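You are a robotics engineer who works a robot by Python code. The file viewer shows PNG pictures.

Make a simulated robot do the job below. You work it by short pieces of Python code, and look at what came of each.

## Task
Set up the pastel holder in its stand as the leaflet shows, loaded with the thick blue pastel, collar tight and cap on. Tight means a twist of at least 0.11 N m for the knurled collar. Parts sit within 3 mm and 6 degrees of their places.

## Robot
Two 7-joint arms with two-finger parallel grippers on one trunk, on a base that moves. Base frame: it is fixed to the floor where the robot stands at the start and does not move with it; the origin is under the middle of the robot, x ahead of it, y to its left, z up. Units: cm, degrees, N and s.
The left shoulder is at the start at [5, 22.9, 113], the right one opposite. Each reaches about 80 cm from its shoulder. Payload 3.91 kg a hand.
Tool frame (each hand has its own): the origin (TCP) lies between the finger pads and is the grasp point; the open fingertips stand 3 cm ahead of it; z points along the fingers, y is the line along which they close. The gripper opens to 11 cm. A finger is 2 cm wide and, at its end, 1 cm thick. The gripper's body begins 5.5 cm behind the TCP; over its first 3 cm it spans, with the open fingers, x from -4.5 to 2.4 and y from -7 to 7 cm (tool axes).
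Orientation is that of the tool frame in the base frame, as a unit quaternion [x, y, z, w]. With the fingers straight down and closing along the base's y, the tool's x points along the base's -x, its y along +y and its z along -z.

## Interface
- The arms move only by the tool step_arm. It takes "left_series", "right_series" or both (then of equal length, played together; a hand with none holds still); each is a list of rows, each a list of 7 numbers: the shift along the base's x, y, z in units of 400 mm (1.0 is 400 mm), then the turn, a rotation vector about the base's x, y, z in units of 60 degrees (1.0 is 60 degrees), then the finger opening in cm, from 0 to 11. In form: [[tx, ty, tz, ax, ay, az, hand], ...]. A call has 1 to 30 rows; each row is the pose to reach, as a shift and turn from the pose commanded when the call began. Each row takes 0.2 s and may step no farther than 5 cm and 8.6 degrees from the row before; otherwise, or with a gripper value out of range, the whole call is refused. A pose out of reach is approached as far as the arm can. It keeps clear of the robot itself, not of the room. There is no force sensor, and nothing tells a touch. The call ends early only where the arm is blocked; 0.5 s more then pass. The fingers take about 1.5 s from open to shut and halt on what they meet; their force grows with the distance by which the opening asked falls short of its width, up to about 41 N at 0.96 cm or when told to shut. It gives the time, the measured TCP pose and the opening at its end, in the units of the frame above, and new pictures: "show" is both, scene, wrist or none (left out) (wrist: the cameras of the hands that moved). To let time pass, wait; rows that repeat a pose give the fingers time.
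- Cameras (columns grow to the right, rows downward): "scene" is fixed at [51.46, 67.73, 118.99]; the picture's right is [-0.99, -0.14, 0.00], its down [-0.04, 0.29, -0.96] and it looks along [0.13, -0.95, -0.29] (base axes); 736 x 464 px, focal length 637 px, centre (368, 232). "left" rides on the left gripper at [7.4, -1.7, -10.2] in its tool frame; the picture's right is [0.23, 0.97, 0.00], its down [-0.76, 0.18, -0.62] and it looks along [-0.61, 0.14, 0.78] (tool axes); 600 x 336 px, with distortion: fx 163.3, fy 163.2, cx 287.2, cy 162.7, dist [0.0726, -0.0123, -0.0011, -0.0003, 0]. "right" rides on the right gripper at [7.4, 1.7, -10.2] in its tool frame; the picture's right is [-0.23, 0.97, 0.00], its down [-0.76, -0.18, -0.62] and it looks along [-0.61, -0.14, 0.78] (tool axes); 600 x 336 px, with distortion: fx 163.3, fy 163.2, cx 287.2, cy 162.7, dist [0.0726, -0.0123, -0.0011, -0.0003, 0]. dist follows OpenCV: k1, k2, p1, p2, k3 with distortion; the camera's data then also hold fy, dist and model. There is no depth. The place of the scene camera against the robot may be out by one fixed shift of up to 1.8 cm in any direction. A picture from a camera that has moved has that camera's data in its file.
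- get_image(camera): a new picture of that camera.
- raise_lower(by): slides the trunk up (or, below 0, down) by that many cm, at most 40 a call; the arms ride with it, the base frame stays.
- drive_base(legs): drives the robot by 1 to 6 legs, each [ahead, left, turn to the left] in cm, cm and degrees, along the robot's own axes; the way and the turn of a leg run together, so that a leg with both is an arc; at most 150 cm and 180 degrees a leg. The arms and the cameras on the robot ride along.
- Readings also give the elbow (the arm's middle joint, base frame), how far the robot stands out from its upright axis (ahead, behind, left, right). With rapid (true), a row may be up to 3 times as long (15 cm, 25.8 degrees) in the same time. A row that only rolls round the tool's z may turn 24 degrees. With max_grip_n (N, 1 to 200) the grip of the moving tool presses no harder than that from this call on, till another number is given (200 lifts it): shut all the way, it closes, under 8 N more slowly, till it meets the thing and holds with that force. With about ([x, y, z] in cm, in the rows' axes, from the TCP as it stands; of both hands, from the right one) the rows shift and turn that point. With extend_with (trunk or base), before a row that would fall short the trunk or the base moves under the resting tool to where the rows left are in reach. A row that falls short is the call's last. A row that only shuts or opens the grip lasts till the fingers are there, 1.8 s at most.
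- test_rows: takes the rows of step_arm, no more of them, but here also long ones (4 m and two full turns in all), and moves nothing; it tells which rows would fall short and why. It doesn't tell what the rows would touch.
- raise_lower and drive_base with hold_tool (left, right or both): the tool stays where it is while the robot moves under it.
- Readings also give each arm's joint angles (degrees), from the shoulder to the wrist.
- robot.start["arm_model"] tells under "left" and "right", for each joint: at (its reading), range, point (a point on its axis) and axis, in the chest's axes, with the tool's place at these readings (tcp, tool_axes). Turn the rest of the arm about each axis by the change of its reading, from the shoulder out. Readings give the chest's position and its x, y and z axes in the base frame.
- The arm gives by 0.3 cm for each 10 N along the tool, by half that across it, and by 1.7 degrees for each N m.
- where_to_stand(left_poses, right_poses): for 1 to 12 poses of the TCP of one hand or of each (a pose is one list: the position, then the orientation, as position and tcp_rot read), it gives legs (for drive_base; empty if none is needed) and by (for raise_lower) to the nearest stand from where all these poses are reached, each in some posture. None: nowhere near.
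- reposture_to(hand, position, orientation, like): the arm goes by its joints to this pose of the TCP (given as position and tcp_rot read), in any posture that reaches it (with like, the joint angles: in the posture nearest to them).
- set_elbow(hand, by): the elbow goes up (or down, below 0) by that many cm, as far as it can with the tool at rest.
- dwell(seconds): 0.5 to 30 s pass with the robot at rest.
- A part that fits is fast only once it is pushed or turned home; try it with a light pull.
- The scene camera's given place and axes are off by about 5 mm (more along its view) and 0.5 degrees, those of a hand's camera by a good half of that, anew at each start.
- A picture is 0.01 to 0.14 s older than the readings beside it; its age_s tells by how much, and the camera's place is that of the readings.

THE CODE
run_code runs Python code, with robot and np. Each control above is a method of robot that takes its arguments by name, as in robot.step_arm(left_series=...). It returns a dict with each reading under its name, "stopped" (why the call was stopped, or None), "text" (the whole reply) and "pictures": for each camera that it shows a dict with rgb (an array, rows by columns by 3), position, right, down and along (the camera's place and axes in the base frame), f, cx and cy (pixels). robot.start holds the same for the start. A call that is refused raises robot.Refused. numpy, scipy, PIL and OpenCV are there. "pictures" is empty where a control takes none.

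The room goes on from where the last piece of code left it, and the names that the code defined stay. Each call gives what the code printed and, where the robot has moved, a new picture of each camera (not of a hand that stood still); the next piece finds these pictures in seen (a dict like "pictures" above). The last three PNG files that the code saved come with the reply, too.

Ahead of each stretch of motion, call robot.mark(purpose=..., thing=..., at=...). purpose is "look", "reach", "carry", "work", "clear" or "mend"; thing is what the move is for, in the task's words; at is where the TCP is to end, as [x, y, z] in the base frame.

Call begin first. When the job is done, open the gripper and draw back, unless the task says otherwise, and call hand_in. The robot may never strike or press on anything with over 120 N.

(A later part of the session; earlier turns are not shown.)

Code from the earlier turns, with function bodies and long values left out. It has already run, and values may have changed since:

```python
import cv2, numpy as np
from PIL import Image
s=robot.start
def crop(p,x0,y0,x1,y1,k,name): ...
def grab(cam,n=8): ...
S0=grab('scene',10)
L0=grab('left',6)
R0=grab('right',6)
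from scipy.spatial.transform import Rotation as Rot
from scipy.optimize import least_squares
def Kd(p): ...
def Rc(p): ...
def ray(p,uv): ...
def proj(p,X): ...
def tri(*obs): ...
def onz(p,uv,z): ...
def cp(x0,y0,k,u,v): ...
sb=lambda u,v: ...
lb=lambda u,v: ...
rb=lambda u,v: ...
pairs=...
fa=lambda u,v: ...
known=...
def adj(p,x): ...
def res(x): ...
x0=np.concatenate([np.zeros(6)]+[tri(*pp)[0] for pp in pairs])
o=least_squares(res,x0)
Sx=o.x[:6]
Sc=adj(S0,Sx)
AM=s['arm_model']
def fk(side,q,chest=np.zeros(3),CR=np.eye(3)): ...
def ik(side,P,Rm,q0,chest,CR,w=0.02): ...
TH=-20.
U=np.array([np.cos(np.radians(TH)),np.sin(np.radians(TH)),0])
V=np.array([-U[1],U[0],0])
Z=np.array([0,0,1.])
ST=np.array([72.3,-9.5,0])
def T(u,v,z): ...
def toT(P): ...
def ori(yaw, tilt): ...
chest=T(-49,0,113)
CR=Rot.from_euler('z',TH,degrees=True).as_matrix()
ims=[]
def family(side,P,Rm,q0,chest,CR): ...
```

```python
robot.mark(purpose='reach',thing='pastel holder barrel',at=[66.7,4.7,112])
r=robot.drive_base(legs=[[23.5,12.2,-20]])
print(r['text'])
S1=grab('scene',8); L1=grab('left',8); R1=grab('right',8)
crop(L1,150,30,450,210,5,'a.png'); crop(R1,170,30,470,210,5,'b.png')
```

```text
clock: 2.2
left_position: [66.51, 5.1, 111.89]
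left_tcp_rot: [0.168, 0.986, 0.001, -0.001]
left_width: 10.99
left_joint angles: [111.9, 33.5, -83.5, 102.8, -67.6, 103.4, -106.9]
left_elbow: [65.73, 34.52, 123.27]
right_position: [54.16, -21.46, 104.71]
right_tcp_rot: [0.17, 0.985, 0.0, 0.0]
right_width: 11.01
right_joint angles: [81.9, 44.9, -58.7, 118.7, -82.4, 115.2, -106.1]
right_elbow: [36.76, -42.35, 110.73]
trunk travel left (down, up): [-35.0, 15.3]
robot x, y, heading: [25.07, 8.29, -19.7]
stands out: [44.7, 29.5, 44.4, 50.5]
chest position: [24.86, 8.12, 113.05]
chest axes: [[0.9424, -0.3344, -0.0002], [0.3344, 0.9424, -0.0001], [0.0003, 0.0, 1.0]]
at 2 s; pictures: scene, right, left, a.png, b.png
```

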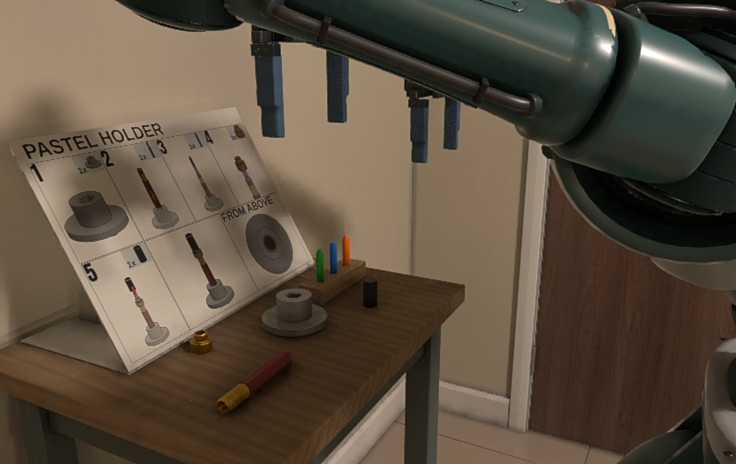

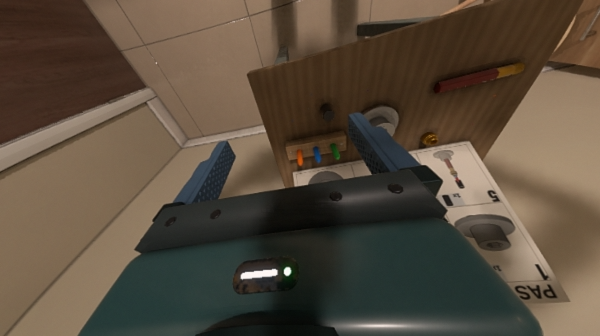

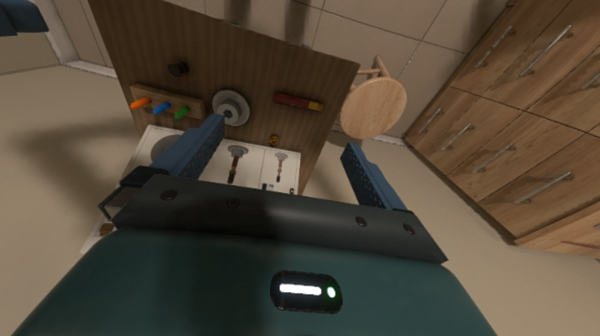

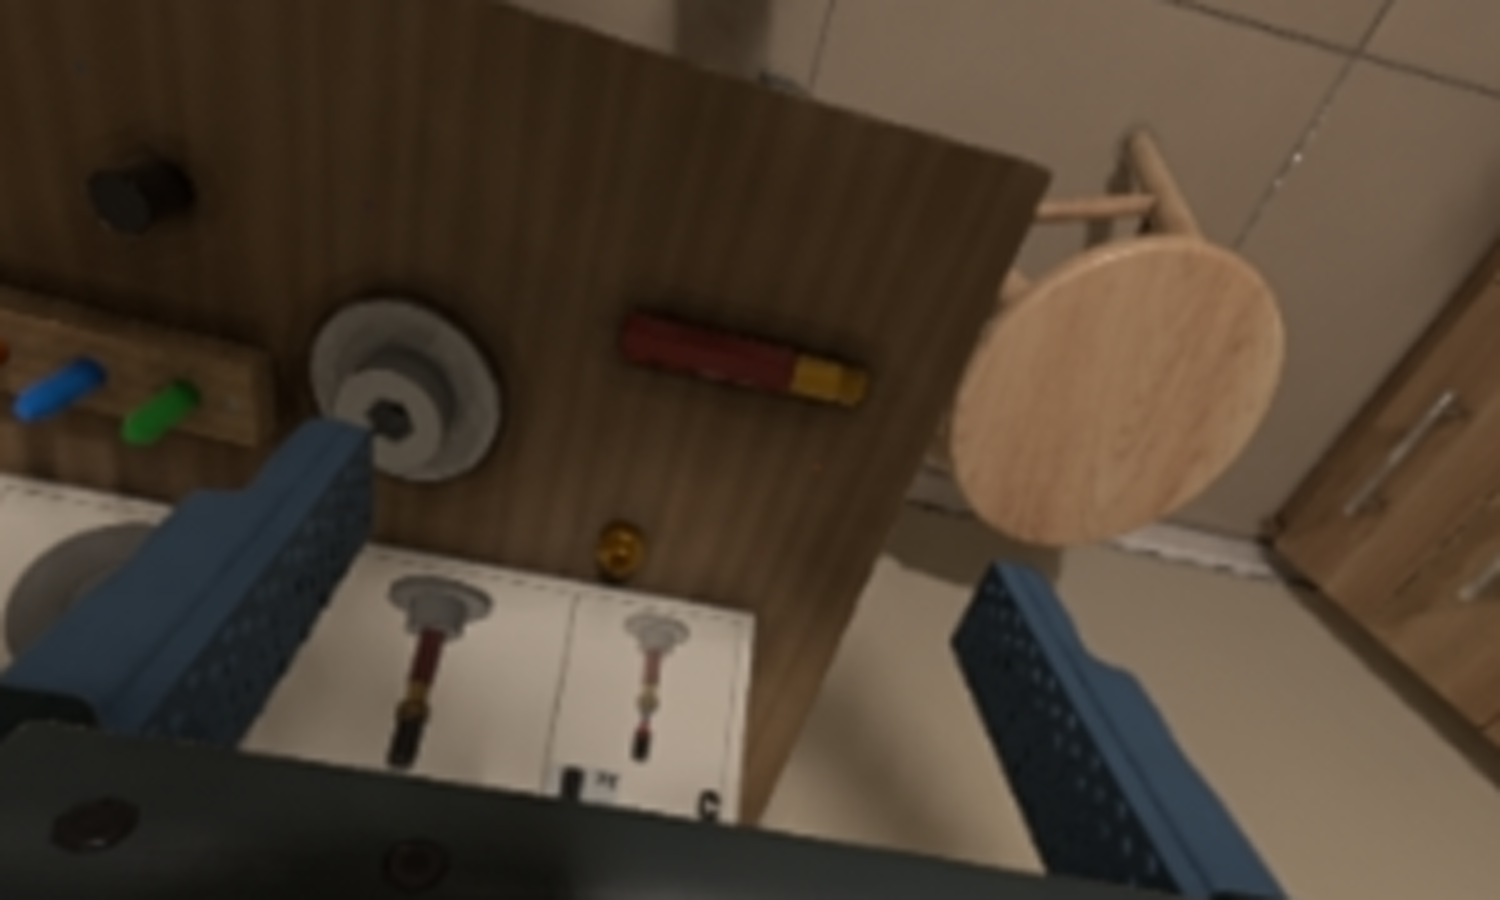

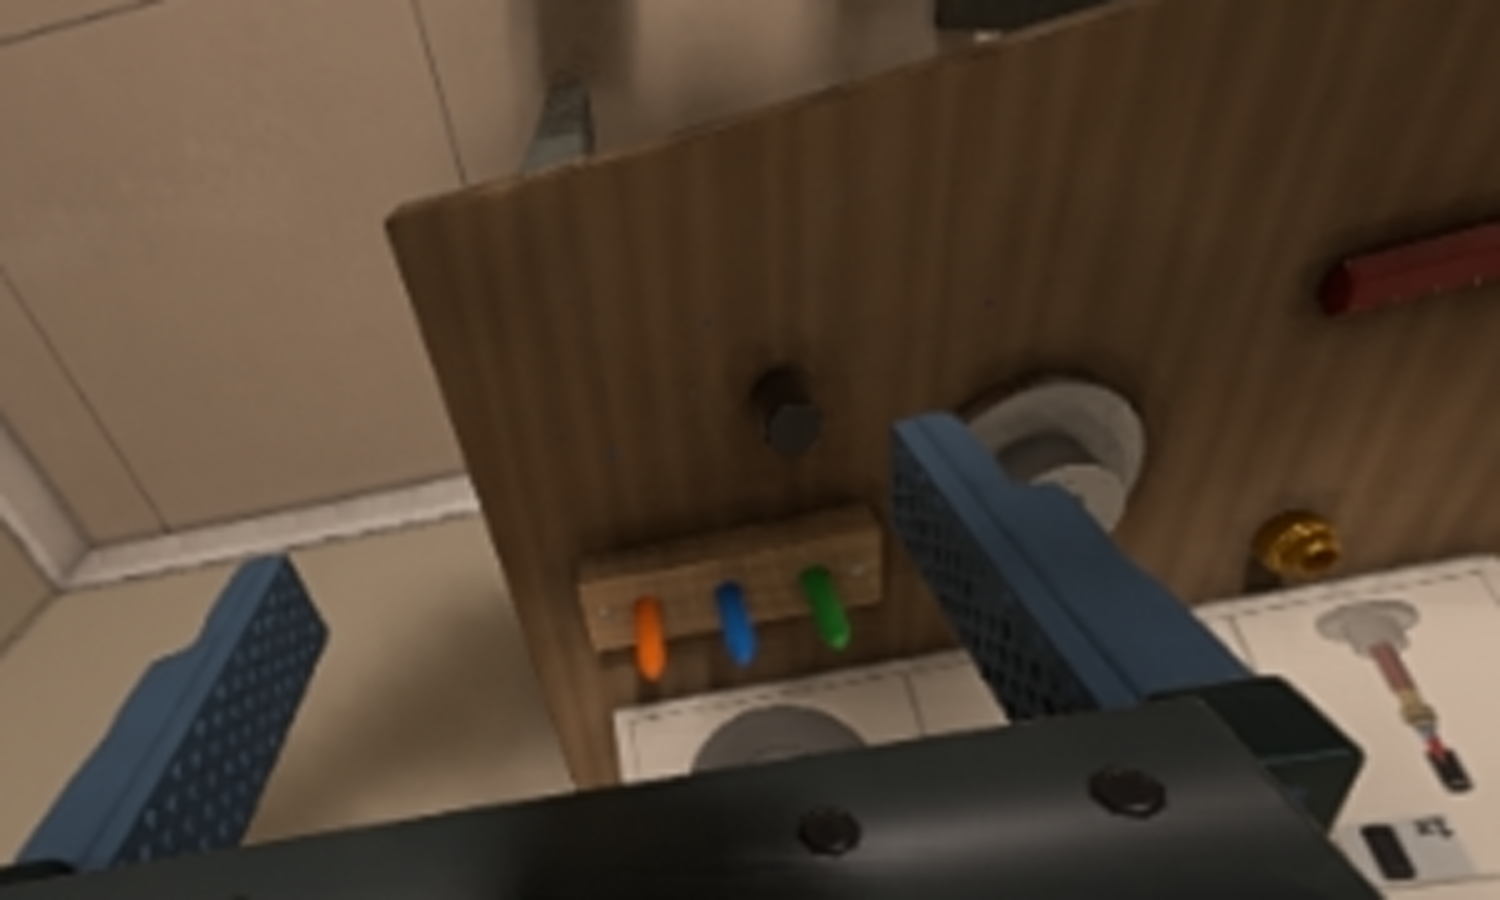

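```python
def show(p,x0,y0,x1,y1,k,name=None,curves=(),pts=(),gam=0.65,grid=True):
    im=p.get('f32',p['rgb']).astype(np.float32)[y0:y1,x0:x1]
    c=cv2.resize(im,None,fx=k,fy=k,interpolation=cv2.INTER_CUBIC)
    c=np.ascontiguousarray(np.clip((np.clip(c,0,255)/255.)**gam*280,0,255).astype(np.uint8))
    tr=lambda uv:((np.array(uv)-[x0,y0]+.5)*k-.5)
    if grid:
        st=10 if k>=5 else 20
        for x in range((x0//st+1)*st,x1,st):
            X=int(tr([x,0])[0]); cv2.line(c,(X,0),(X,8),(255,255,255)); cv2.putText(c,str(x),(X-14,20),0,.4,(255,255,255))
        for y in range((y0//st+1)*st,y1,st):
            Y=int(tr([0,y])[1]); cv2.line(c,(0,Y),(8,Y),(255,255,255)); cv2.putText(c,str(y),(10,Y+4),0,.4,(255,255,255))
    for cu in curves:
        cv2.polylines(c,[(tr(cu)*16).astype(np.int32)],False,(0,255,255),1,cv2.LINE_AA,4)
    for uv in pts:
        a=tr(uv); cv2.circle(c,(int(a[0]*16),int(a[1]*16)),32,(255,0,255),-1,cv2.LINE_AA,4)
    if name: Image.fromarray(c).save(name)
    return c
def pose(r,side): return np.array(r[side+'_position'],float),Rot.from_quat(r[side+'_tcp_rot']).as_matrix()
for p,side,rr in ((L0,'left',s),(R0,'right',s),(L1,'left',r),(R1,'right',r)):
    p['side']=side; p['P'],p['R']=pose(rr,side); p['w']=rr[side+'_width']
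    print(side,p['R'].T@(p['position']-p['P']),Rc(p)@p['R'])
print(r['left_position'],r['left_tcp_rot'])
show(S1,240,60,480,175,6,'a.png'); show(L1,120,50,370,180,6,'b.png'); show(R1,270,50,540,170,6,'c.png')
```

```text
left [  7.47  -1.53 -10.14] [[ 0.23   0.973  0.   ]
 [-0.761  0.18  -0.623]
 [-0.607  0.143  0.782]]
right [  7.313   1.665 -10.44 ] [[-0.226  0.974 -0.001]
 [-0.761 -0.177 -0.624]
 [-0.607 -0.14   0.782]]
left [  7.481  -1.594 -10.245] [[ 0.226  0.974  0.001]
 [-0.76   0.177 -0.626]
 [-0.61   0.14   0.78 ]]
right [  7.367   1.763 -10.43 ] [[-0.226  0.974  0.   ]
 [-0.762 -0.177 -0.623]
 [-0.607 -0.14   0.782]]
[66.51, 5.1, 111.89] [0.168, 0.986, 0.001, -0.001]
at 2 s; pictures: a.png, b.png, c.png
```

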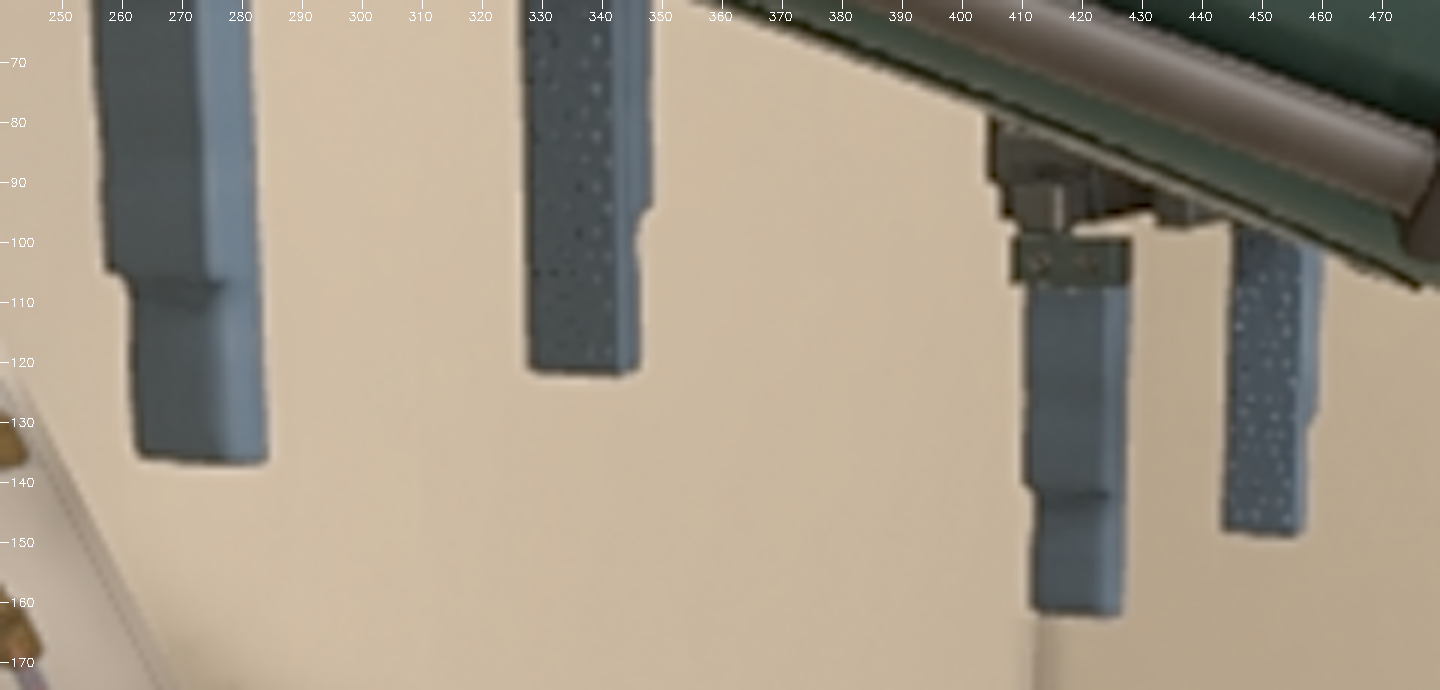

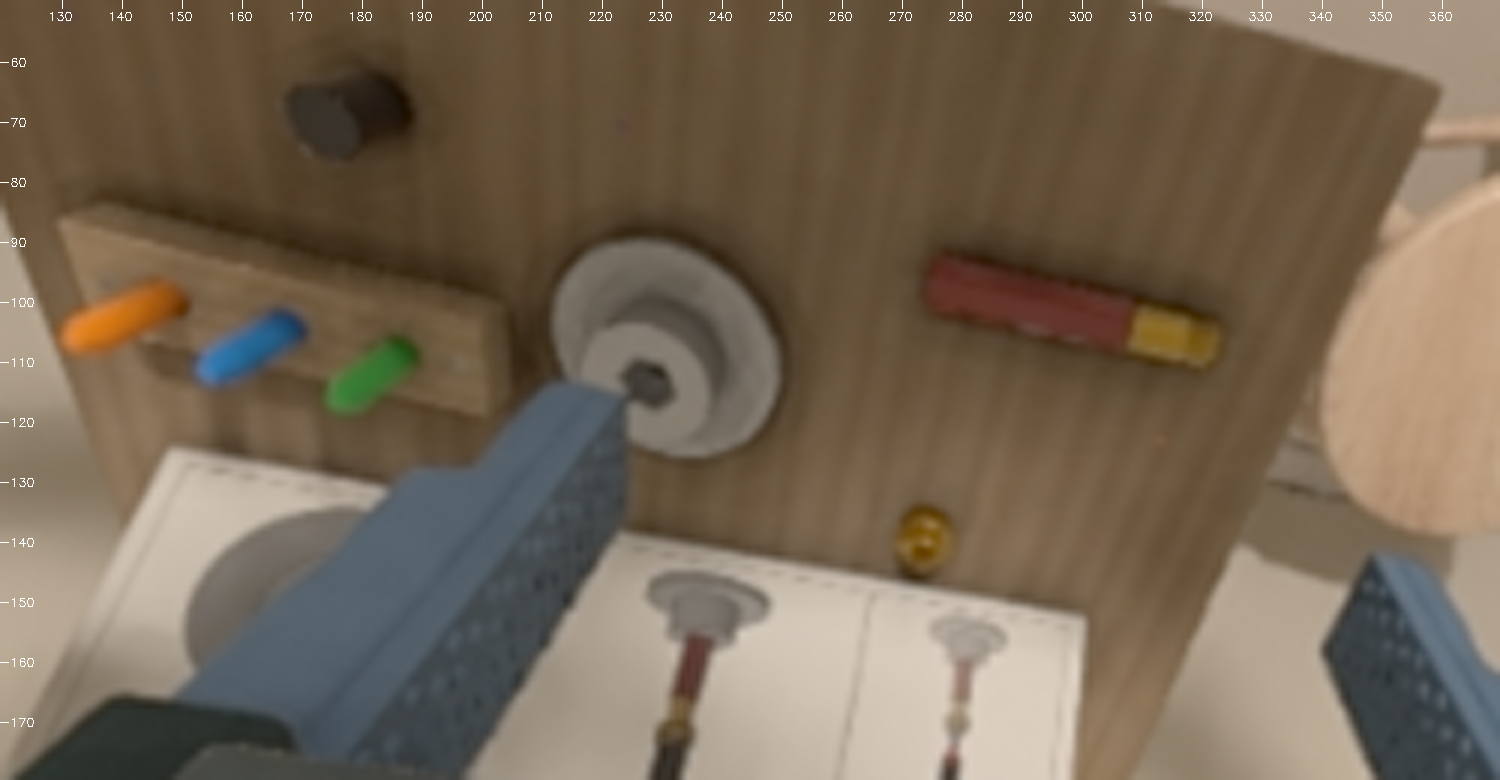

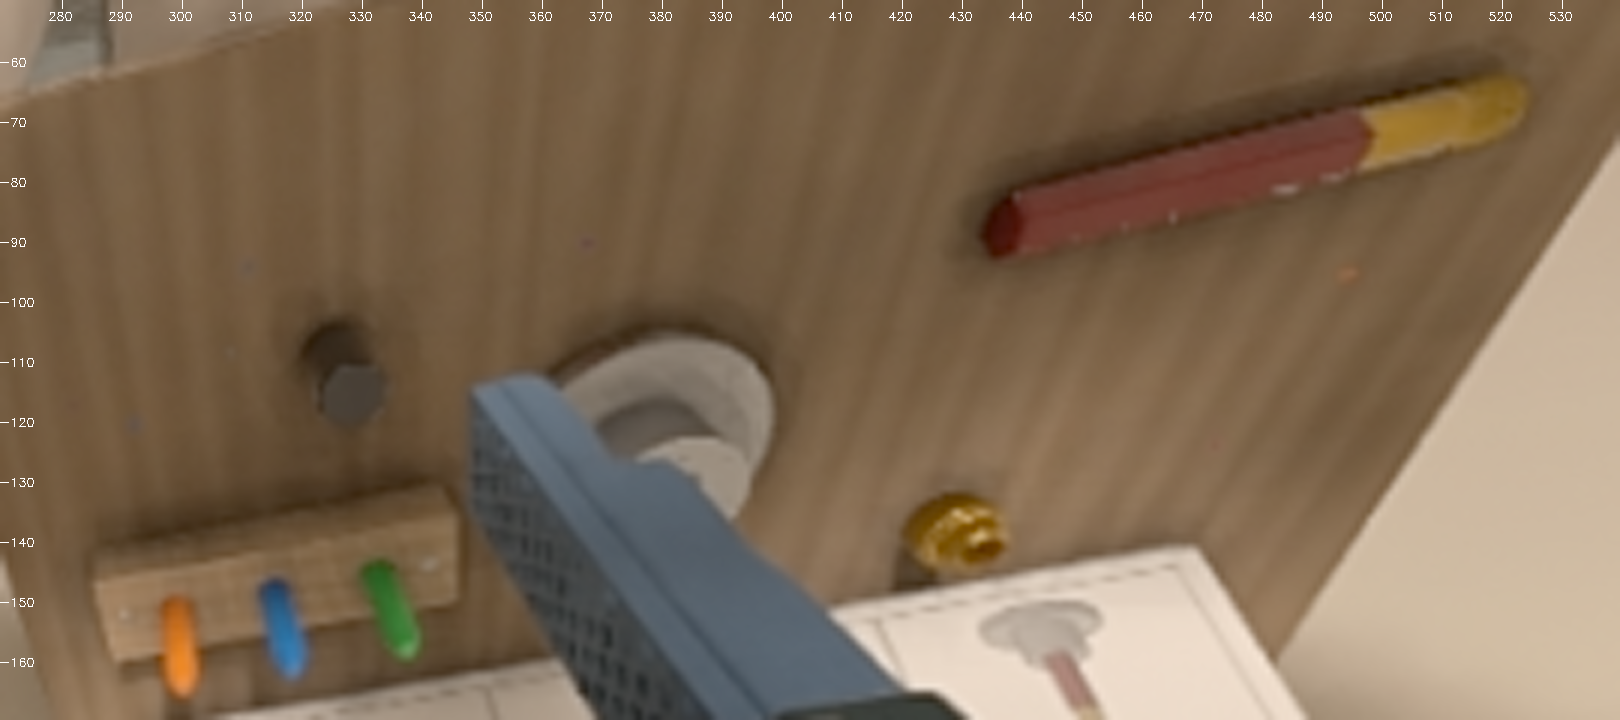

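```python
for p in (S0,S1): p['side']='scene'
PICS=dict(S0=S0,S1=S1,L0=L0,R0=R0,L1=L1,R1=R1)
for k,p in PICS.items(): p['id']=k
class Prob:
    def __init__(s): s.v={}; s.prior={}; s.terms=[]
    def add(s,n,val,sig=None,mean=None):
        s.v[n]=np.atleast_1d(np.array(val,float))
        if sig is not None: s.prior[n]=(np.array(s.v[n] if mean is None else mean,float).copy(),np.array(sig,float))
    def solve(s,free=None,terms=None,verbose=False):
        free=list(s.v) if free is None else free; terms=s.terms if terms is None else terms
        idx={}; o=0
        for n in free: idx[n]=slice(o,o+len(s.v[n])); o+=len(s.v[n])
        class Tr(dict):
            def __getitem__(d,k): d.used.add(k); return dict.__getitem__(d,k)
        deps=[]
        for name,f in terms:
            t=Tr(s.v); t.used=set(); f(t); deps.append([n for n in t.used if n in idx])
        for it in range(6):
            H=np.eye(o)*1e-6; g=np.zeros(o)
            for n in free:
                if n in s.prior:
                    m,sg=s.prior[n]; w=np.ones(len(s.v[n]))/sg**2; H[idx[n],idx[n]]+=np.diag(w); g[idx[n]]+=w*(s.v[n]-m)
            for (name,f),dp in zip(terms,deps):
                if not dp: continue
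                r0=f(s.v)
                if len(r0)==0: continue
                cols=[]; J=[]
                for n in dp:
                    for j in range(len(s.v[n])):
                        old=s.v[n][j]; s.v[n][j]=old+1e-4; J.append((f(s.v)-r0)/1e-4); s.v[n][j]=old; cols.append(idx[n].start+j)
                J=np.array(J).T; w=1/(1+(r0/2)**2)**(0.5 if it<3 else 1)
                H[np.ix_(cols,cols)]+=J.T@(J*w[:,None]); g[cols]+=J.T@(w*r0)
            d=-np.linalg.solve(H,g)
            for n in free: s.v[n]=s.v[n]+d[idx[n]]
            if abs(d).max()<2e-3: break
        sd=np.sqrt(np.diag(np.linalg.inv(H))); s.sd={n:sd[idx[n]] for n in free}
    def report(s,terms=None,thr=0):
        for name,f in (terms or s.terms):
            r=f(s.v)
            if len(r) and np.sqrt((r**2).mean())>thr: print(name,len(r),r.round(1) if len(r)<4 else 'rms %.2f mean %.2f'%(np.sqrt((r**2).mean()),r.mean()))
def rv(d):
    return cv2.Rodrigues(np.radians(np.array(d,float)))[0]
def cam(v,p):
    q={k:p[k] for k in ('f','cx','cy','fy','dist') if k in p}; C=Rc(p); pos=np.array(p['position'],float)
    Uo,_,Vt=np.linalg.svd(C); C=Uo@Vt
    m=v['m_'+p['side']]
    if p['side']=='scene': pos=pos+m[:3]; C=C@rv(m[3:]).T
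    else:
        e=v['e_'+p['id']]; pos=pos+C.T@m[:3]+e[:3]; C=rv(m[3:]).T@C@rv(e[3:]).T
    q['position']=pos; q['right'],q['down'],q['along']=C; return q
CAMT={'left':np.array([7.48,-1.56,-10.18]),'right':np.array([7.36,1.70,-10.44])}
CAMR={'left':np.array([[.228,.9735,0],[-.761,.178,-.624],[-.608,.142,.781]]),'right':np.array([[-.227,.974,0],[-.7615,-.1775,-.6235],[-.607,-.1405,.782]])}
for k in CAMR: a,_,b=np.linalg.svd(CAMR[k]); CAMR[k]=a@b
def tool(v,p):
    # tool pose that goes with a hand picture
    C=Rc(p); a,_,b=np.linalg.svd(C); C=a@b; e=v['e_'+p['id']]; R=rv(e[3:])@C.T@CAMR[p['side']]
    return np.array(p['position'])+e[:3]-R@CAMT[p['side']],R
B=Prob()
B.add('m_scene',Sx,[1.1]*3+[.5]*3,np.zeros(6))
for sd in('left','right'): B.add('m_'+sd,np.zeros(6),[.25]*3+[.3]*3)
def addpic(p): 
    PICS[p['id']]=p
    if p['side']!='scene': B.add('e_'+p['id'],np.zeros(6),[.05]*3+[.1]*3)
for p in list(PICS.values()): addpic(p)
def ptobs(name,p,fn,uv,sig=.5):
    uv=np.array(uv,float); B.terms.append((name+'@'+p['id'],lambda v:(proj(cam(v,p),fn(v))[0]-uv)/sig))
def pt(name,obs,sig=.5):
    if name not in B.v: B.add(name,tri(*[(cam(B.v,p),uv) for p,uv in obs])[0])
    for p,uv in obs: ptobs(name,p,lambda v:v[name],uv,sig)
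l1=lambda u,v:cp(120,50,6,u,v); r1=lambda u,v:cp(270,50,6,u,v); s1=lambda u,v:cp(240,60,6,u,v)
B.add('zt',80.)
pt('sp_or',[(S0,cp(180,320,10,112,803)),(L1,l1(1161,440)),(R1,r1(1348,274))],.3)
pt('sp_pu',[(S0,sb(910,547)),(L1,l1(622,125)),(R1,r1(587,243)),(L0,lb(648,280))],.4)
for n in('sp_or','sp_pu'): B.terms.append((n+'z',lambda v,n=n:(v[n][2:]-v['zt']-.02)/.03))
pt('blue',[(S0,sb(818,110)),(L0,lb(537,458)),(L1,l1(203,373)),(R1,r1(293,672))],.7)
pt('orange',[(S0,sb(882,77)),(L0,lb(459,435)),(L1,l1(68,340)),(R1,r1(183,691))],.7)
pt('green',[(S0,sb(749,146)),(L1,l1(335,402)),(R1,r1(409,652))],.7)
pt('captop',[(S0,sb(1002,298)),(L0,lb(652,365)),(L1,l1(324,122)),(R1,r1(351,394))],.5)
pt('hole',[(S0,cp(250,275,14,614,285)),(L1,l1(646,383))],.4)
pt('coltop',[(S0,cp(180,320,10,210,124)),(R1,r1(984,546))],.5)
pt('leafTR',[(S0,(235,107)),(L0,lb(95,893))],.7)
pt('leafBR',[(S0,sb(720,213)),(L0,lb(483,436)),(L1,l1(171,447)),(R1,cp(170,30,5,616,709))],.6)
pt('leafBL',[(S0,cp(0,95,4,516,1112)),(L1,l1(1087,616)),(R1,r1(1194,545))],.6)
pt('rackA',[(S0,cp(250,275,14,993,207)),(L1,l1(490,298)),(R1,r1(445,497))],.7)
pt('cornerL',[(L1,l1(1442,88)),(L0,lb(1192,468)),(R0,rb(1150,250))],.7)
pt('cornerR',[(S0,(465,286)),(L0,lb(420,73)),(R0,rb(160,160)),(R1,cp(170,30,5,385,221))],.8)
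def fobs(pc,ph,x,uv,sig=.6):
    x=np.array(x,float)
    def fn(v): P,R=tool(v,ph); return P+R@x
    ptobs('finger',pc,fn,uv,sig)
fobs(S0,L0,[0,6.5,3],fa(425,777),.8); fobs(S0,R0,[0,6.5,3],fa(240,858),.8); fobs(S0,L0,[0,-5.5,3],fa(272,669),.8)
fobs(S1,L1,[0,6.5,3],s1(183,461)); fobs(S1,L1,[0,-5.5,3],s1(572,375)); fobs(S1,R1,[0,6.5,3],s1(1068,616)); fobs(S1,R1,[0,-5.5,3],s1(1257,535))
fobs(L1,L1,[1,-5.5,3],l1(627,397)); fobs(L1,L1,[1,5.5,3],l1(1373,553)); fobs(L1,L1,[-1,5.5,3],l1(1321,650))
fobs(R1,R1,[1,5.5,3],r1(470,388)); fobs(R1,R1,[-1,5.5,3],r1(468,505)); fobs(R1,R1,[1,-5.5,3],cp(170,30,5,285,556)); fobs(R1,R1,[-1,-5.5,3],cp(170,30,5,329,635))
B.solve(); B.report(thr=1.0)
for n in B.v: print(n,B.v[n],B.sd[n].round(2))
```

```text
sp_pu@L0 2 [104.8  62.4]
captop@L0 2 [-0.7  1.6]
leafBR@R1 2 [0.1 1.6]
rackA@S0 2 [3.2 1.7]
rackA@L1 2 [-1.1  3. ]
rackA@R1 2 [4.2 1. ]
cornerR@R0 2 [ 0.4 -1.5]
finger@S0 2 [ 2.7 -0.4]
finger@L1 2 [-1.2  1. ]
finger@R1 2 [0.1 1.5]
m_scene [ 0.341  1.085 -1.119 -0.027 -0.118 -0.272] [0.17 0.19 0.15 0.12 0.13 0.13]
m_left [-0.125 -0.132  0.095 -0.068 -0.288  0.088] [0.06 0.06 0.07 0.17 0.15 0.13]
m_right [ 0.09  -0.158 -0.002 -0.059 -0.042  0.107] [0.06 0.07 0.07 0.2  0.16 0.14]
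e_L0 [ 0.016 -0.014  0.035 -0.037 -0.092 -0.004] [0.05 0.05 0.05 0.09 0.09 0.09]
e_R0 [ 0.007  0.006 -0.018  0.01   0.034  0.007] [0.05 0.05 0.05 0.09 0.09 0.09]
e_L1 [-0.019  0.019 -0.033  0.068  0.068  0.018] [0.05 0.05 0.04 0.08 0.09 0.09]
e_R1 [-0.005 -0.013  0.019 -0.042 -0.038 -0.03 ] [0.04 0.05 0.04 0.09 0.09 0.09]
zt [79.869] [0.11]
sp_or [79.14  10.731 79.891] [0.12 0.11 0.11]
sp_pu [64.473 -8.969 79.887] [0.09 0.1  0.11]
blue [ 69.531 -23.345  87.493] [0.13 0.16 0.15]
orange [ 68.15  -27.024  87.509] [0.13 0.18 0.16]
green [ 70.924 -19.54   87.554] [0.12 0.15 0.15]
captop [ 63.053 -17.4    83.823] [0.09 0.11 0.12]
hole [72.613 -9.954 84.005] [0.11 0.16 0.13]
coltop [82.285 -0.592 82.338] [0.14 0.13 0.13]
leafTR [ 88.915 -37.68  106.296] [0.25 0.37 0.17]
leafBR [ 74.774 -32.671  80.554] [0.16 0.22 0.19]
leafBL [88.325  6.759 80.328] [0.16 0.14 0.14]
rackA [ 69.747 -15.699  82.462] [0.16 0.21 0.21]
cornerL [66.89  20.954 79.565] [0.2  0.21 0.35]
cornerR [ 49.138 -27.329  79.633] [0.12 0.16 0.18]
at 2 s; pictures: none, as the robot has not moved
```

```python
from scipy.ndimage import map_coordinates
B.terms=[t for t in B.terms if t[0]!='sp_pu@L0' and not t[0].startswith('rackA')]; B.v.pop('rackA')
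def unit(a): a=np.array(a,float); return a/np.linalg.norm(a)
def basis(a):
    a=unit(a); e1=unit(np.array([1.,0,0])-a[0]*a) if abs(a[0])<.9 else unit(np.cross(Z,a)); return e1,np.cross(a,e1)
def circ(c,r,a=Z,a0=0,a1=360,n=36,toward=None):
    e1,e2=basis(a)
    if toward is not None:
        d=np.array(toward)-c; e1=unit(d-(d@unit(a))*unit(a)); e2=np.cross(unit(a),e1)
    t=np.radians(np.linspace(a0,a1,n))[:,None]; return c+r*(np.cos(t)*e1+np.sin(t)*e2)
def seg(a,b,n=10,t0=0,t1=1): t=np.linspace(t0,t1,n)[:,None]; return np.array(a)*(1-t)+np.array(b)*t
def sil(c0,c1,r,eye,sgn,n=10):
    a=unit(c1-c0); d=np.array(eye)-c0; d=d-(d@a)*a; D=np.linalg.norm(d); e1=d/D; e2=np.cross(a,e1)
    o=r*(r/D*e1+sgn*np.sqrt(1-(r/D)**2)*e2); return seg(c0+o,c1+o,n)
def lin(p):
    if 'lin' not in p: p['lin']=(p.get('f32',p['rgb']).astype(np.float32)/255.)
    return p['lin']
def fingermask(p):
    if 'fm' not in p:
        im=lin(p); r_,g_,b_=im[...,0],im[...,1],im[...,2]
        m=((b_>r_*1.15)&(b_<r_*3.0)&(g_>r_*1.05)).astype(np.uint8)
        m=cv2.morphologyEx(m,cv2.MORPH_OPEN,np.ones((3,3),np.uint8)); p['fm']=cv2.dilate(m,np.ones((5,5),np.uint8))>0
    return p['fm']
def findedge(p,uv,rng=1.5,chan=None,thr=.012,mask=True,pol=0):
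    tg=np.gradient(uv,axis=0); nn=np.stack([-tg[:,1],tg[:,0]],1); nn/=np.linalg.norm(nn,axis=1)[:,None]+1e-9
    t=np.arange(-rng-.6,rng+.61,.1); Pp=uv[:,None,:]+t[None,:,None]*nn[:,None,:]; im=lin(p)
    ims=[im[...,c] for c in range(3)] if chan is None else [chan(im)]
    pr=np.stack([map_coordinates(i,[Pp[...,1],Pp[...,0]],order=3,mode='nearest') for i in ims],-1)
    dg=pr[:,12:]-pr[:,:-12]; g=np.linalg.norm(dg,axis=-1) if pol==0 else pol*dg.mean(-1); tt=t[6:-6]; j=g.argmax(1)
    ok=(j>0)&(j<len(tt)-1)&(g.max(1)>thr)&(uv[:,0]>2)&(uv[:,1]>2)&(uv[:,0]<im.shape[1]-3)&(uv[:,1]<im.shape[0]-3)
    tar=uv+tt[j][:,None]*nn
    if mask:
        ii=np.clip(tar.round().astype(int),0,[im.shape[1]-1,im.shape[0]-1]); ok&=~fingermask(p)[ii[:,1],ii[:,0]]
    return tar,nn,ok
EDG={}
def edge(name,p,fn,sig=.5,**kw): EDG[name+'@'+p['id']]=dict(p=p,fn=fn,sig=sig,kw=kw)
def eterms(keys=None,rng=None):
    out=[]
    for k,e in EDG.items():
        if keys is not None and not keys(k): continue
        if not e.get('frozen'):
            c=cam(B.v,e['p']); uv=proj(c,e['fn'](B.v,c['position'])); kw=dict(e['kw'])
            if rng: kw['rng']=rng
            e['tar'],e['nn'],e['ok']=findedge(e['p'],uv,**kw)
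            e['w']=min(1,np.sqrt(np.linalg.norm(np.diff(uv,axis=0),axis=1).mean()/3))
        def f(v,e=e):
            c=cam(v,e['p']); uv=proj(c,e['fn'](v,c['position'])); return (((uv-e['tar'])*e['nn']).sum(1)*e['w']/e['sig'])[e['ok']]
        out.append((k,f))
    return out
def fit(free=None,keys=None,rngs=(2.5,1.5,1.2),pts=True):
    for g in rngs:
        tm=(B.terms if pts else [])+eterms(keys,g); B.solve(free,tm)
    return tm
def over(p,box,k,name=None,keys=None,dots=True,**kw):
    c=cam(B.v,p); cs=[]; ps=[]
    for kk,e in EDG.items():
        if e['p'] is p and (keys is None or keys(kk)):
            cs.append(proj(c,e['fn'](B.v,c['position'])))
            if dots and 'tar' in e: ps+=list(e['tar'][e['ok']])
    return show(p,*box,k,name,cs,ps,**kw)
def tile(ims,name,cols=2):
    h=max(i.shape[0] for i in ims); w=max(i.shape[1] for i in ims); rows=(len(ims)+cols-1)//cols
    o=np.zeros((h*rows,w*cols,3),np.uint8)
    for n,i in enumerate(ims): o[n//cols*h:n//cols*h+i.shape[0],n%cols*w:n%cols*w+i.shape[1]]=i
    Image.fromarray(o).save(name)
B.add('st',[72.6,-9.95],1); B.add('std',[4.35,1.0,2.35,4.1],.4); B.add('hex',[1.0,21],[.2,20])
def stc(v,h,k='st'): return np.r_[v[k],v['zt'][0]+h]
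def hexpts(v,k='st',hk='hex'):
    c=stc(v,v['std'][3]-.1,k); an=np.radians(v[hk][1]+60*np.arange(7)); Pn=c+v[hk][0]*np.stack([np.cos(an),np.sin(an),0*an],1)
    return Pn
def add_stand(p,k='st',hole=True,far=True,top=(0,350),hk='hex'):
    edge('st_top',p,lambda v,e:circ(stc(v,v['std'][3],k),v['std'][2],Z,top[0],top[1],36,e))
    edge('st_disc',p,lambda v,e:circ(stc(v,v['std'][1],k),v['std'][0],Z,-125 if far else -90,125 if far else 90,40,e))
    if hole:
        for i in range(6): edge('hex%d'%i,p,lambda v,e,i=i:seg(hexpts(v,k,hk)[i],hexpts(v,k,hk)[i+1],4,.2,.8),sig=.4)
for p in(S0,S1,L1): add_stand(p)
add_stand(R1,hole=False)
for p in (S0,S1):
    for sg in(-1,1): edge('st_sil%d'%sg,p,lambda v,e,sg=sg:sil(stc(v,1.4),stc(v,3.7),v['std'][2],e,sg,8))
# barrel: red end x,y, yaw ; across flats, hex length, total length, brass radius
B.add('ba',[70.4,2.3,70],[1,1,5]); B.add('bad',[1.7,8.2,11.7,.78],[.2,1,1,.1])
def bframe0(v):
    y=np.radians(v['ba'][2]); a=np.array([np.cos(y),np.sin(y),0]); return np.r_[v['ba'][:2],v['zt'][0]+v['bad'][0]/2],a,np.cross(Z,a)
def bvert(v,fr,i,t):
    o,a,e1=fr(v); e2=np.cross(a,e1); an=np.radians(60*i); return o+t*a+v['bad'][0]/np.sqrt(3)*(np.cos(an)*e1+np.sin(an)*e2)
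red=lambda im:(im[...,0]-1.6*im[...,1])/(im.sum(-1)+.1)
gold=lambda im:(im[...,1]-1.6*im[...,2])/(im.sum(-1)+.1)
def add_barrel(p,fr=bframe0,tag='ba',t=(.4,7.8),end=True,top=True,brass=(8.7,11.2),shoulder=True):
    c=cam(B.v,p); e=c['position']; o,a,e1=fr(B.v); d=e-o; d=d-(d@a)*a; side=np.cross(a,unit(d))
    sc_=[(bvert(B.v,fr,i,0)-o)@side/(np.linalg.norm(d)-(bvert(B.v,fr,i,0)-o)@unit(d)) for i in range(6)]
    if t:
        for i in (int(np.argmin(sc_)),int(np.argmax(sc_))): edge(tag+'_long%d'%i,p,lambda v,e,i=i:seg(bvert(v,fr,i,t[0]),bvert(v,fr,i,t[1]),20),chan=red)
    for i in range(6):
        mid=(bvert(B.v,fr,i,0)+bvert(B.v,fr,i+1,0))/2; vis=(e-mid)@(mid-o)>0; endvis=(e-o)@a<0
        if end and vis!=endvis: edge(tag+'_end%d'%i,p,lambda v,e,i=i:seg(bvert(v,fr,i,0),bvert(v,fr,i+1,0),4,.2,.8),chan=red)
        if shoulder and vis: edge(tag+'_sh%d'%i,p,lambda v,e,i=i:seg(bvert(v,fr,i,v['bad'][1]),bvert(v,fr,i+1,v['bad'][1]),4,.2,.8),chan=red)
    if brass:
        for sg in(-1,1): edge(tag+'_br%d'%sg,p,lambda v,e,sg=sg:sil(fr(v)[0]+brass[0]*fr(v)[1],fr(v)[0]+brass[1]*fr(v)[1],v['bad'][3],e,sg,8),chan=gold)
    if top:
        rg=(110,250) if (e-o)@a>11.7 else (-70,70)
        edge(tag+'_top',p,lambda v,e:circ(fr(v)[0]+v['bad'][2]*fr(v)[1],v['bad'][3],fr(v)[1],rg[0],rg[1],10,e),chan=gold)
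for p in(S0,S1,L1,R1): add_barrel(p)
fit(['st','std','hex','ba','bad'],rngs=(4,3,2)); tm=fit()
for n in ('m_scene','m_left','m_right','zt','st','std','hex','ba','bad'): print(n,B.v[n],B.sd[n].round(2))
tile([over(S1,(255,280,335,345),9),over(L1,(200,80,260,135),11),over(S1,(205,340,300,420),8),over(L1,(265,80,335,125),10)],'a.png')
over(R1,(350,50,535,150),7,'b.png')
```

```text
m_scene [-0.28   1.434 -0.939  0.06  -0.062  0.166] [0.18 0.19 0.14 0.1  0.1  0.13]
m_left [-0.118 -0.189  0.135 -0.294 -0.322  0.387] [0.05 0.05 0.07 0.15 0.14 0.12]
m_right [ 0.123 -0.103  0.084  0.186 -0.165  0.279] [0.05 0.06 0.07 0.18 0.15 0.13]
zt [79.662] [0.1]
st [72.717 -9.946] [0.09 0.08]
std [4.531 1.103 2.428 4.18 ] [0.02 0.03 0.01 0.04]
hex [ 1.015 10.894] [0.02 5.24]
ba [70.88   1.612 71.374] [0.08 0.09 0.17]
bad [ 1.731  8.4   11.92   0.757] [0.01 0.04 0.05 0.01]
at 2 s; pictures: a.png, b.png
```

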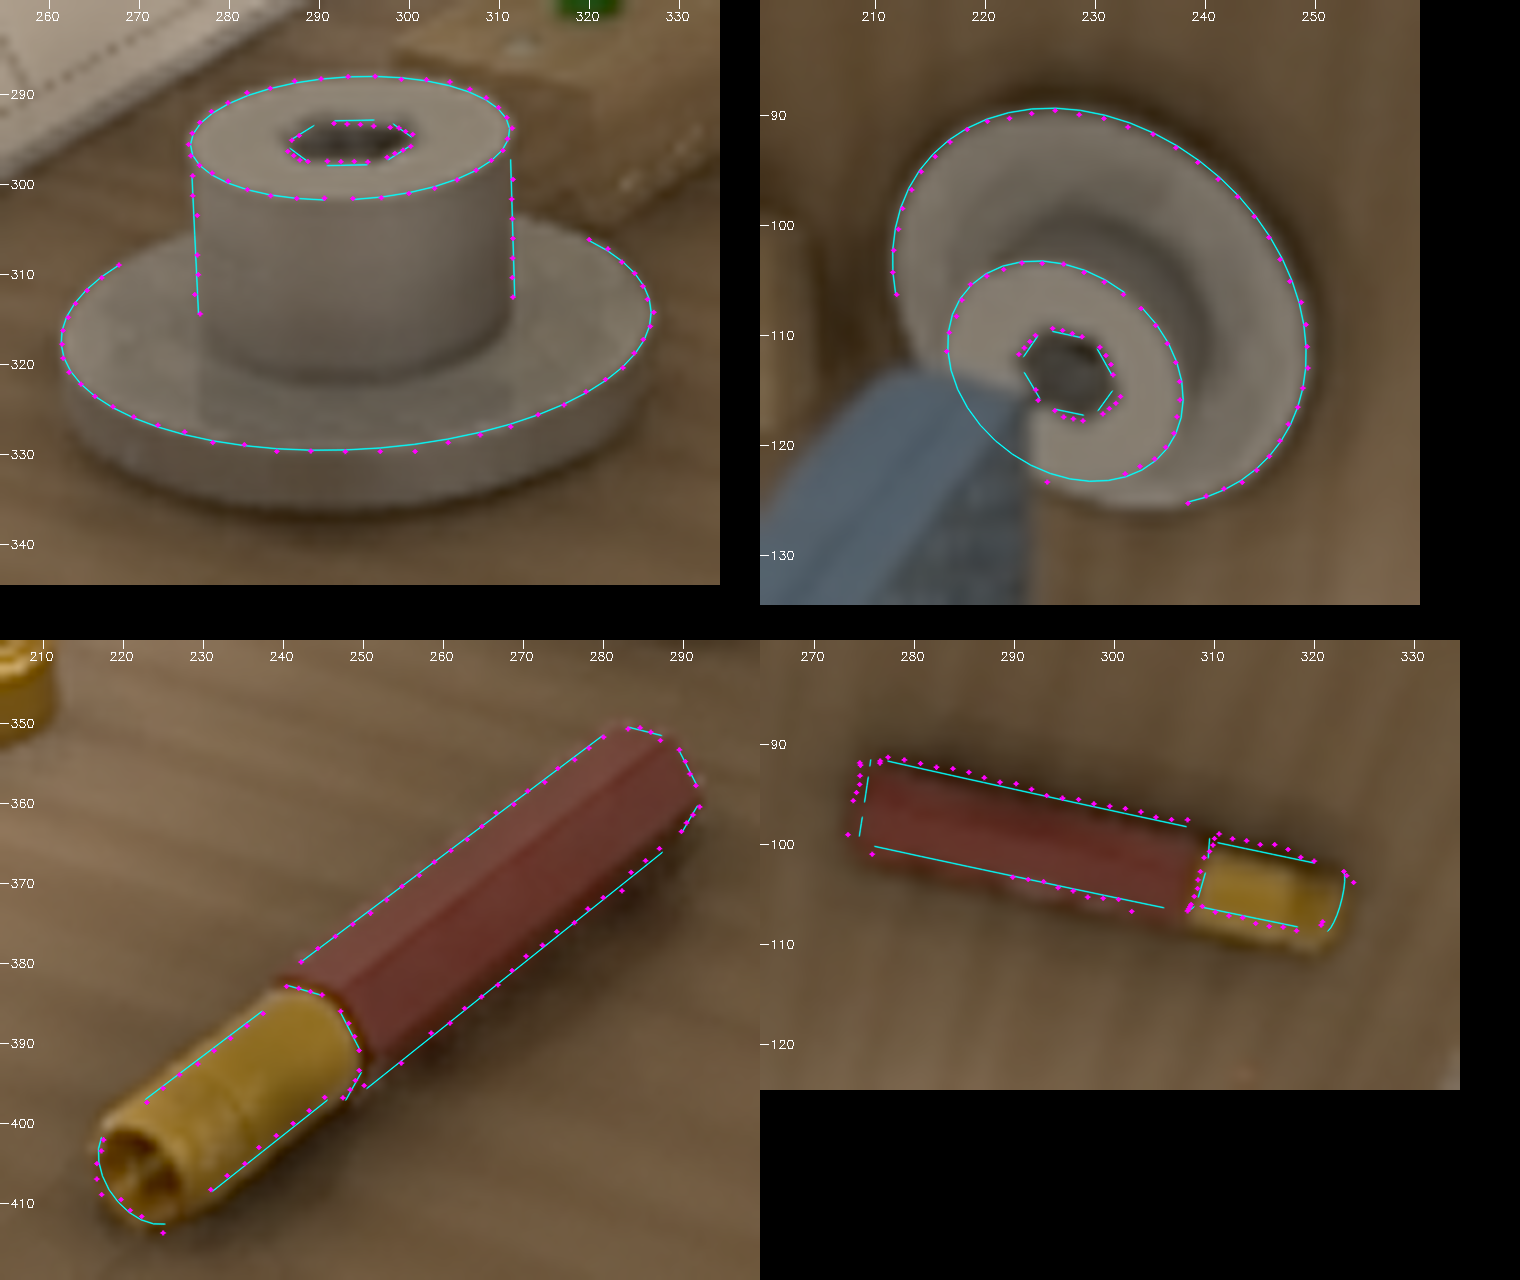

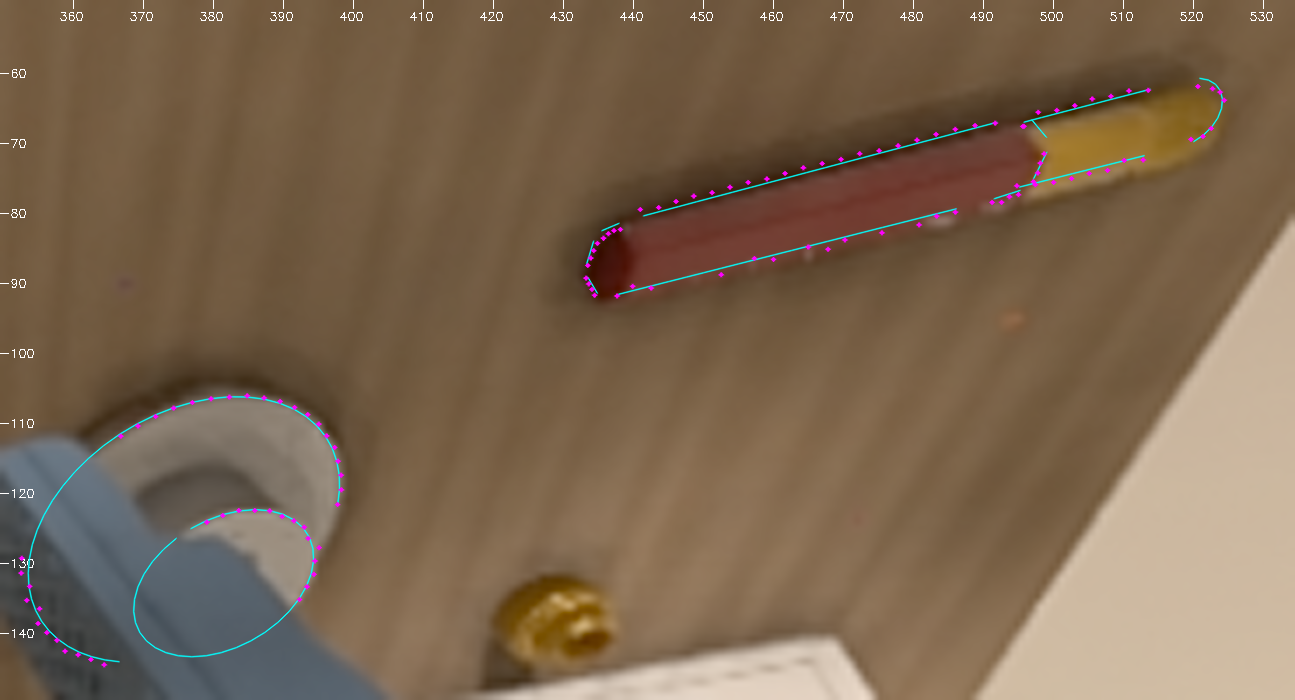

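```python
from scipy.spatial.transform import Slerp
CMD={}
for sd,p in(('left',L1),('right',R1)):
    P,R=tool(B.v,p); print(sd,P,p['P'],Rot.from_matrix(R@p['R'].T).as_rotvec(degrees=True)); CMD[sd]=[(P+p['P'])/2,Rot.from_matrix([R,p['R']]).mean().as_matrix(),11.]
def rvec(Ra,Rb): return Rot.from_matrix(Ra@Rb.T).as_rotvec(degrees=True)
def dense(side,wps,sm=0.0):
    # wps: list of (P,R,width); polyline with rounded corners, finely sampled
    cur=CMD[side]; Ps=[np.array(cur[0])]; Rs=[cur[1]]; Ws=[cur[2]]
    for P,R,w in wps:
        P0,R0_,w0=Ps[-1],Rs[-1],Ws[-1]; P=P0 if P is None else np.array(P,float); R=R0_ if R is None else R; w=w0 if w is None else w
        d=rvec(R,R0_); n=max(2,int(np.hypot(np.linalg.norm(P-P0),np.linalg.norm(d)/1.72)*20))
        for t in np.linspace(0,1,n+1)[1:]: Ps.append(P0+(P-P0)*t); Rs.append(rv(d*t)@R0_); Ws.append(w0+(w-w0)*t)
    Ps=np.array(Ps); Q=Rot.from_matrix(np.array(Rs)).as_quat()
    for i in range(1,len(Q)):
        if Q[i]@Q[i-1]<0: Q[i]*=-1
    if sm>0:
        from scipy.ndimage import gaussian_filter1d
        def g(A):
            m=len(A)-1; E=np.vstack([2*A[0]-A[m:0:-1],A,2*A[-1]-A[-2::-1]]); return gaussian_filter1d(E,sm*20,axis=0)[m:2*m+1]
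        Pe,Qe=Ps[-1].copy(),Q[-1].copy(); Ps=g(Ps); Q=g(Q); Ps[-1]=Pe; Q[-1]=Qe
    return Ps,Rot.from_quat(Q),np.array(Ws)
def arclen(D,vp,vr):
    Ps,Rs,Ws=D; dp=np.linalg.norm(np.diff(Ps,axis=0),axis=1); dr=np.degrees((Rs[1:]*Rs[:-1].inv()).magnitude())
    return np.r_[0,np.cumsum(np.maximum(np.maximum(dp/vp,dr/vr),1e-6))]
def ease(n):
    w=np.minimum(1,np.minimum(np.arange(1,n+1),np.arange(n,0,-1))/2.5); return np.cumsum(w)/w.sum(),1/w.sum()
def plan(left=None,right=None,vp=4.,vr=8.3,sm=1.0,n=None):
    Ds={sd:dense(sd,w,sm if len(w)>1 else 0) for sd,w in(('left',left),('right',right)) if w}
    Ss={sd:arclen(D,vp,vr) for sd,D in Ds.items()}; tot=max(x[-1] for x in Ss.values()); N=n or 1
    while ease(N)[1]*tot>1.0001: N+=1
    out={}
    for sd,D in Ds.items():
        out[sd]=[]
        for t in ease(N)[0]:
            x=np.interp(t*Ss[sd][-1],Ss[sd],np.arange(len(Ss[sd]))); i=min(int(x),len(Ss[sd])-2); f=x-i
            Ra,Rb=D[1][i].as_matrix(),D[1][i+1].as_matrix()
            out[sd].append((D[0][i]*(1-f)+D[0][i+1]*f,rv(rvec(Rb,Ra)*f)@Ra,float(D[2][i]*(1-f)+D[2][i+1]*f)))
    return out
def rows(pl):
    kw={}
    for sd,ps in pl.items():
        P0,R0_,_=CMD[sd]; o=[]; prev=np.zeros(3)
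        for P,R,w in ps:
            a=rvec(R,R0_); nn=np.linalg.norm(a)
            if nn>1e-6: a=min([a*(nn+360*k)/nn for k in(-2,-1,0,1)],key=lambda c:np.linalg.norm(c-prev))
            prev=a; o.append([float(x) for x in np.r_[(P-P0)/40,a/60,min(11,max(0,w))]])
        kw[sd+'_series']=o
    return kw
def test(pl): print(len(next(iter(pl.values()))),'rows:',robot.test_rows(**rows(pl))['text'])
LAST={}; LOG=[]
def go(pl,quiet=False,**kw):
    global r
    r=robot.step_arm(**rows(pl),**kw); LOG.append((pl,r))
    if r['stopped']: print('STOPPED',r['stopped']); print(r['text'])
    for sd,ps in pl.items():
        CMD[sd]=[np.array(ps[-1][0]),ps[-1][1],ps[-1][2]]; P,R=pose(r,sd)
        if not quiet: print(sd,'rows',len(ps),'at',P,'err',P-CMD[sd][0],rvec(R,CMD[sd][1]).round(2),'w',r[sd+'_width'],'q',r[sd+'_joint angles'],'chest z',r['chest position'][2],'t',r['clock'])
    return r
def snap(tag,cams='SLR',n=6):
    out=[]
    for c in cams:
        sd=dict(S='scene',L='left',R='right')[c]; p=grab(sd,n); p['side']=sd; p['id']=c+str(tag)
        if c!='S':
            p['P'],p['R']=pose(r,sd); p['w']=r[sd+'_width']; p['cmd']=[np.array(x) for x in CMD[sd]]
        addpic(p); globals()[p['id']]=p; out.append(p)
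        if c!='S':
            P,R=tool(B.v,p); print(p['id'],'tool from cam',P,'-cmd',P-CMD[sd][0],rvec(R,CMD[sd][1]).round(2))
    return out
o_,a_,e_=bframe0(B.v)
RB=ori(B.v['ba'][2],-25); PB=o_+7.8*a_; PB[2]=89.5
pl=plan(left=[(PB,RB,4.5)],right=[([68.3,-24.3,98],ori(TH,0),3.5)]); print(PB); test(pl)
```

```text
left [ 66.48    5.06  111.927] [ 66.51   5.1  111.89] [ 0.004 -0.067 -0.191]
right [ 54.202 -21.427 104.689] [ 54.16 -21.46 104.71] [-0.028  0.027  0.015]
[73.371  9.003 89.5  ]
13 rows: every row is in reach
at 2 s; pictures: scene
```

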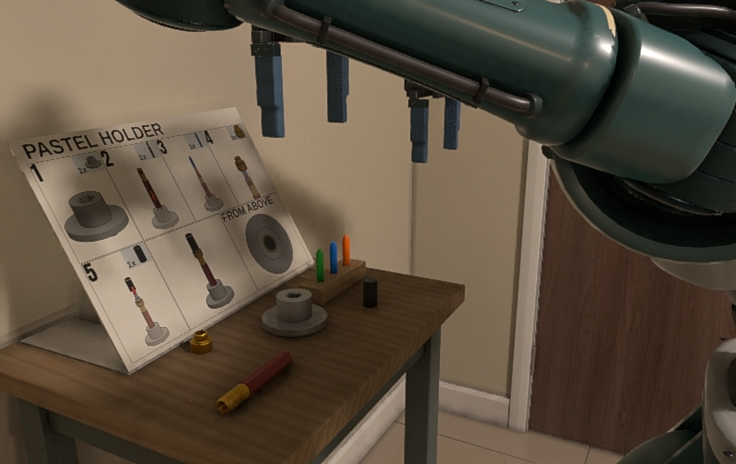

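```python
robot.mark(purpose='reach',thing='pastel holder barrel (left hand), blue pastel (right hand)',at=[float(x) for x in PB])
go(pl); snap(2)
show(L2,180,20,400,200,6,'a.png'); show(R2,240,20,520,200,5,'b.png')
```

```text
left rows 13 at [73.42  9.17 89.47] err [ 0.049  0.167 -0.03 ] [ 0.09 -0.05  0.05] w 4.48 q [84.4, 54.0, -95.1, 103.9, -78.5, 62.6, -44.0] chest z 113.54 t 5.4
right rows 13 at [ 68.31 -24.37  98.15] err [ 0.01 -0.07  0.15] [0.04 0.23 0.19] w 3.52 q [87.1, 33.2, -79.4, 85.5, -93.0, 98.9, -127.7] chest z 113.54 t 5.4
L2 tool from cam [73.476  9.435 89.374] -cmd [ 0.105  0.432 -0.126] [ 0.05 -0.09  0.12]
R2 tool from cam [ 68.402 -24.323  97.975] -cmd [ 0.102 -0.023 -0.025] [0.01 0.22 0.1 ]
at 5 s; pictures: scene, right, left, a.png, b.png
```

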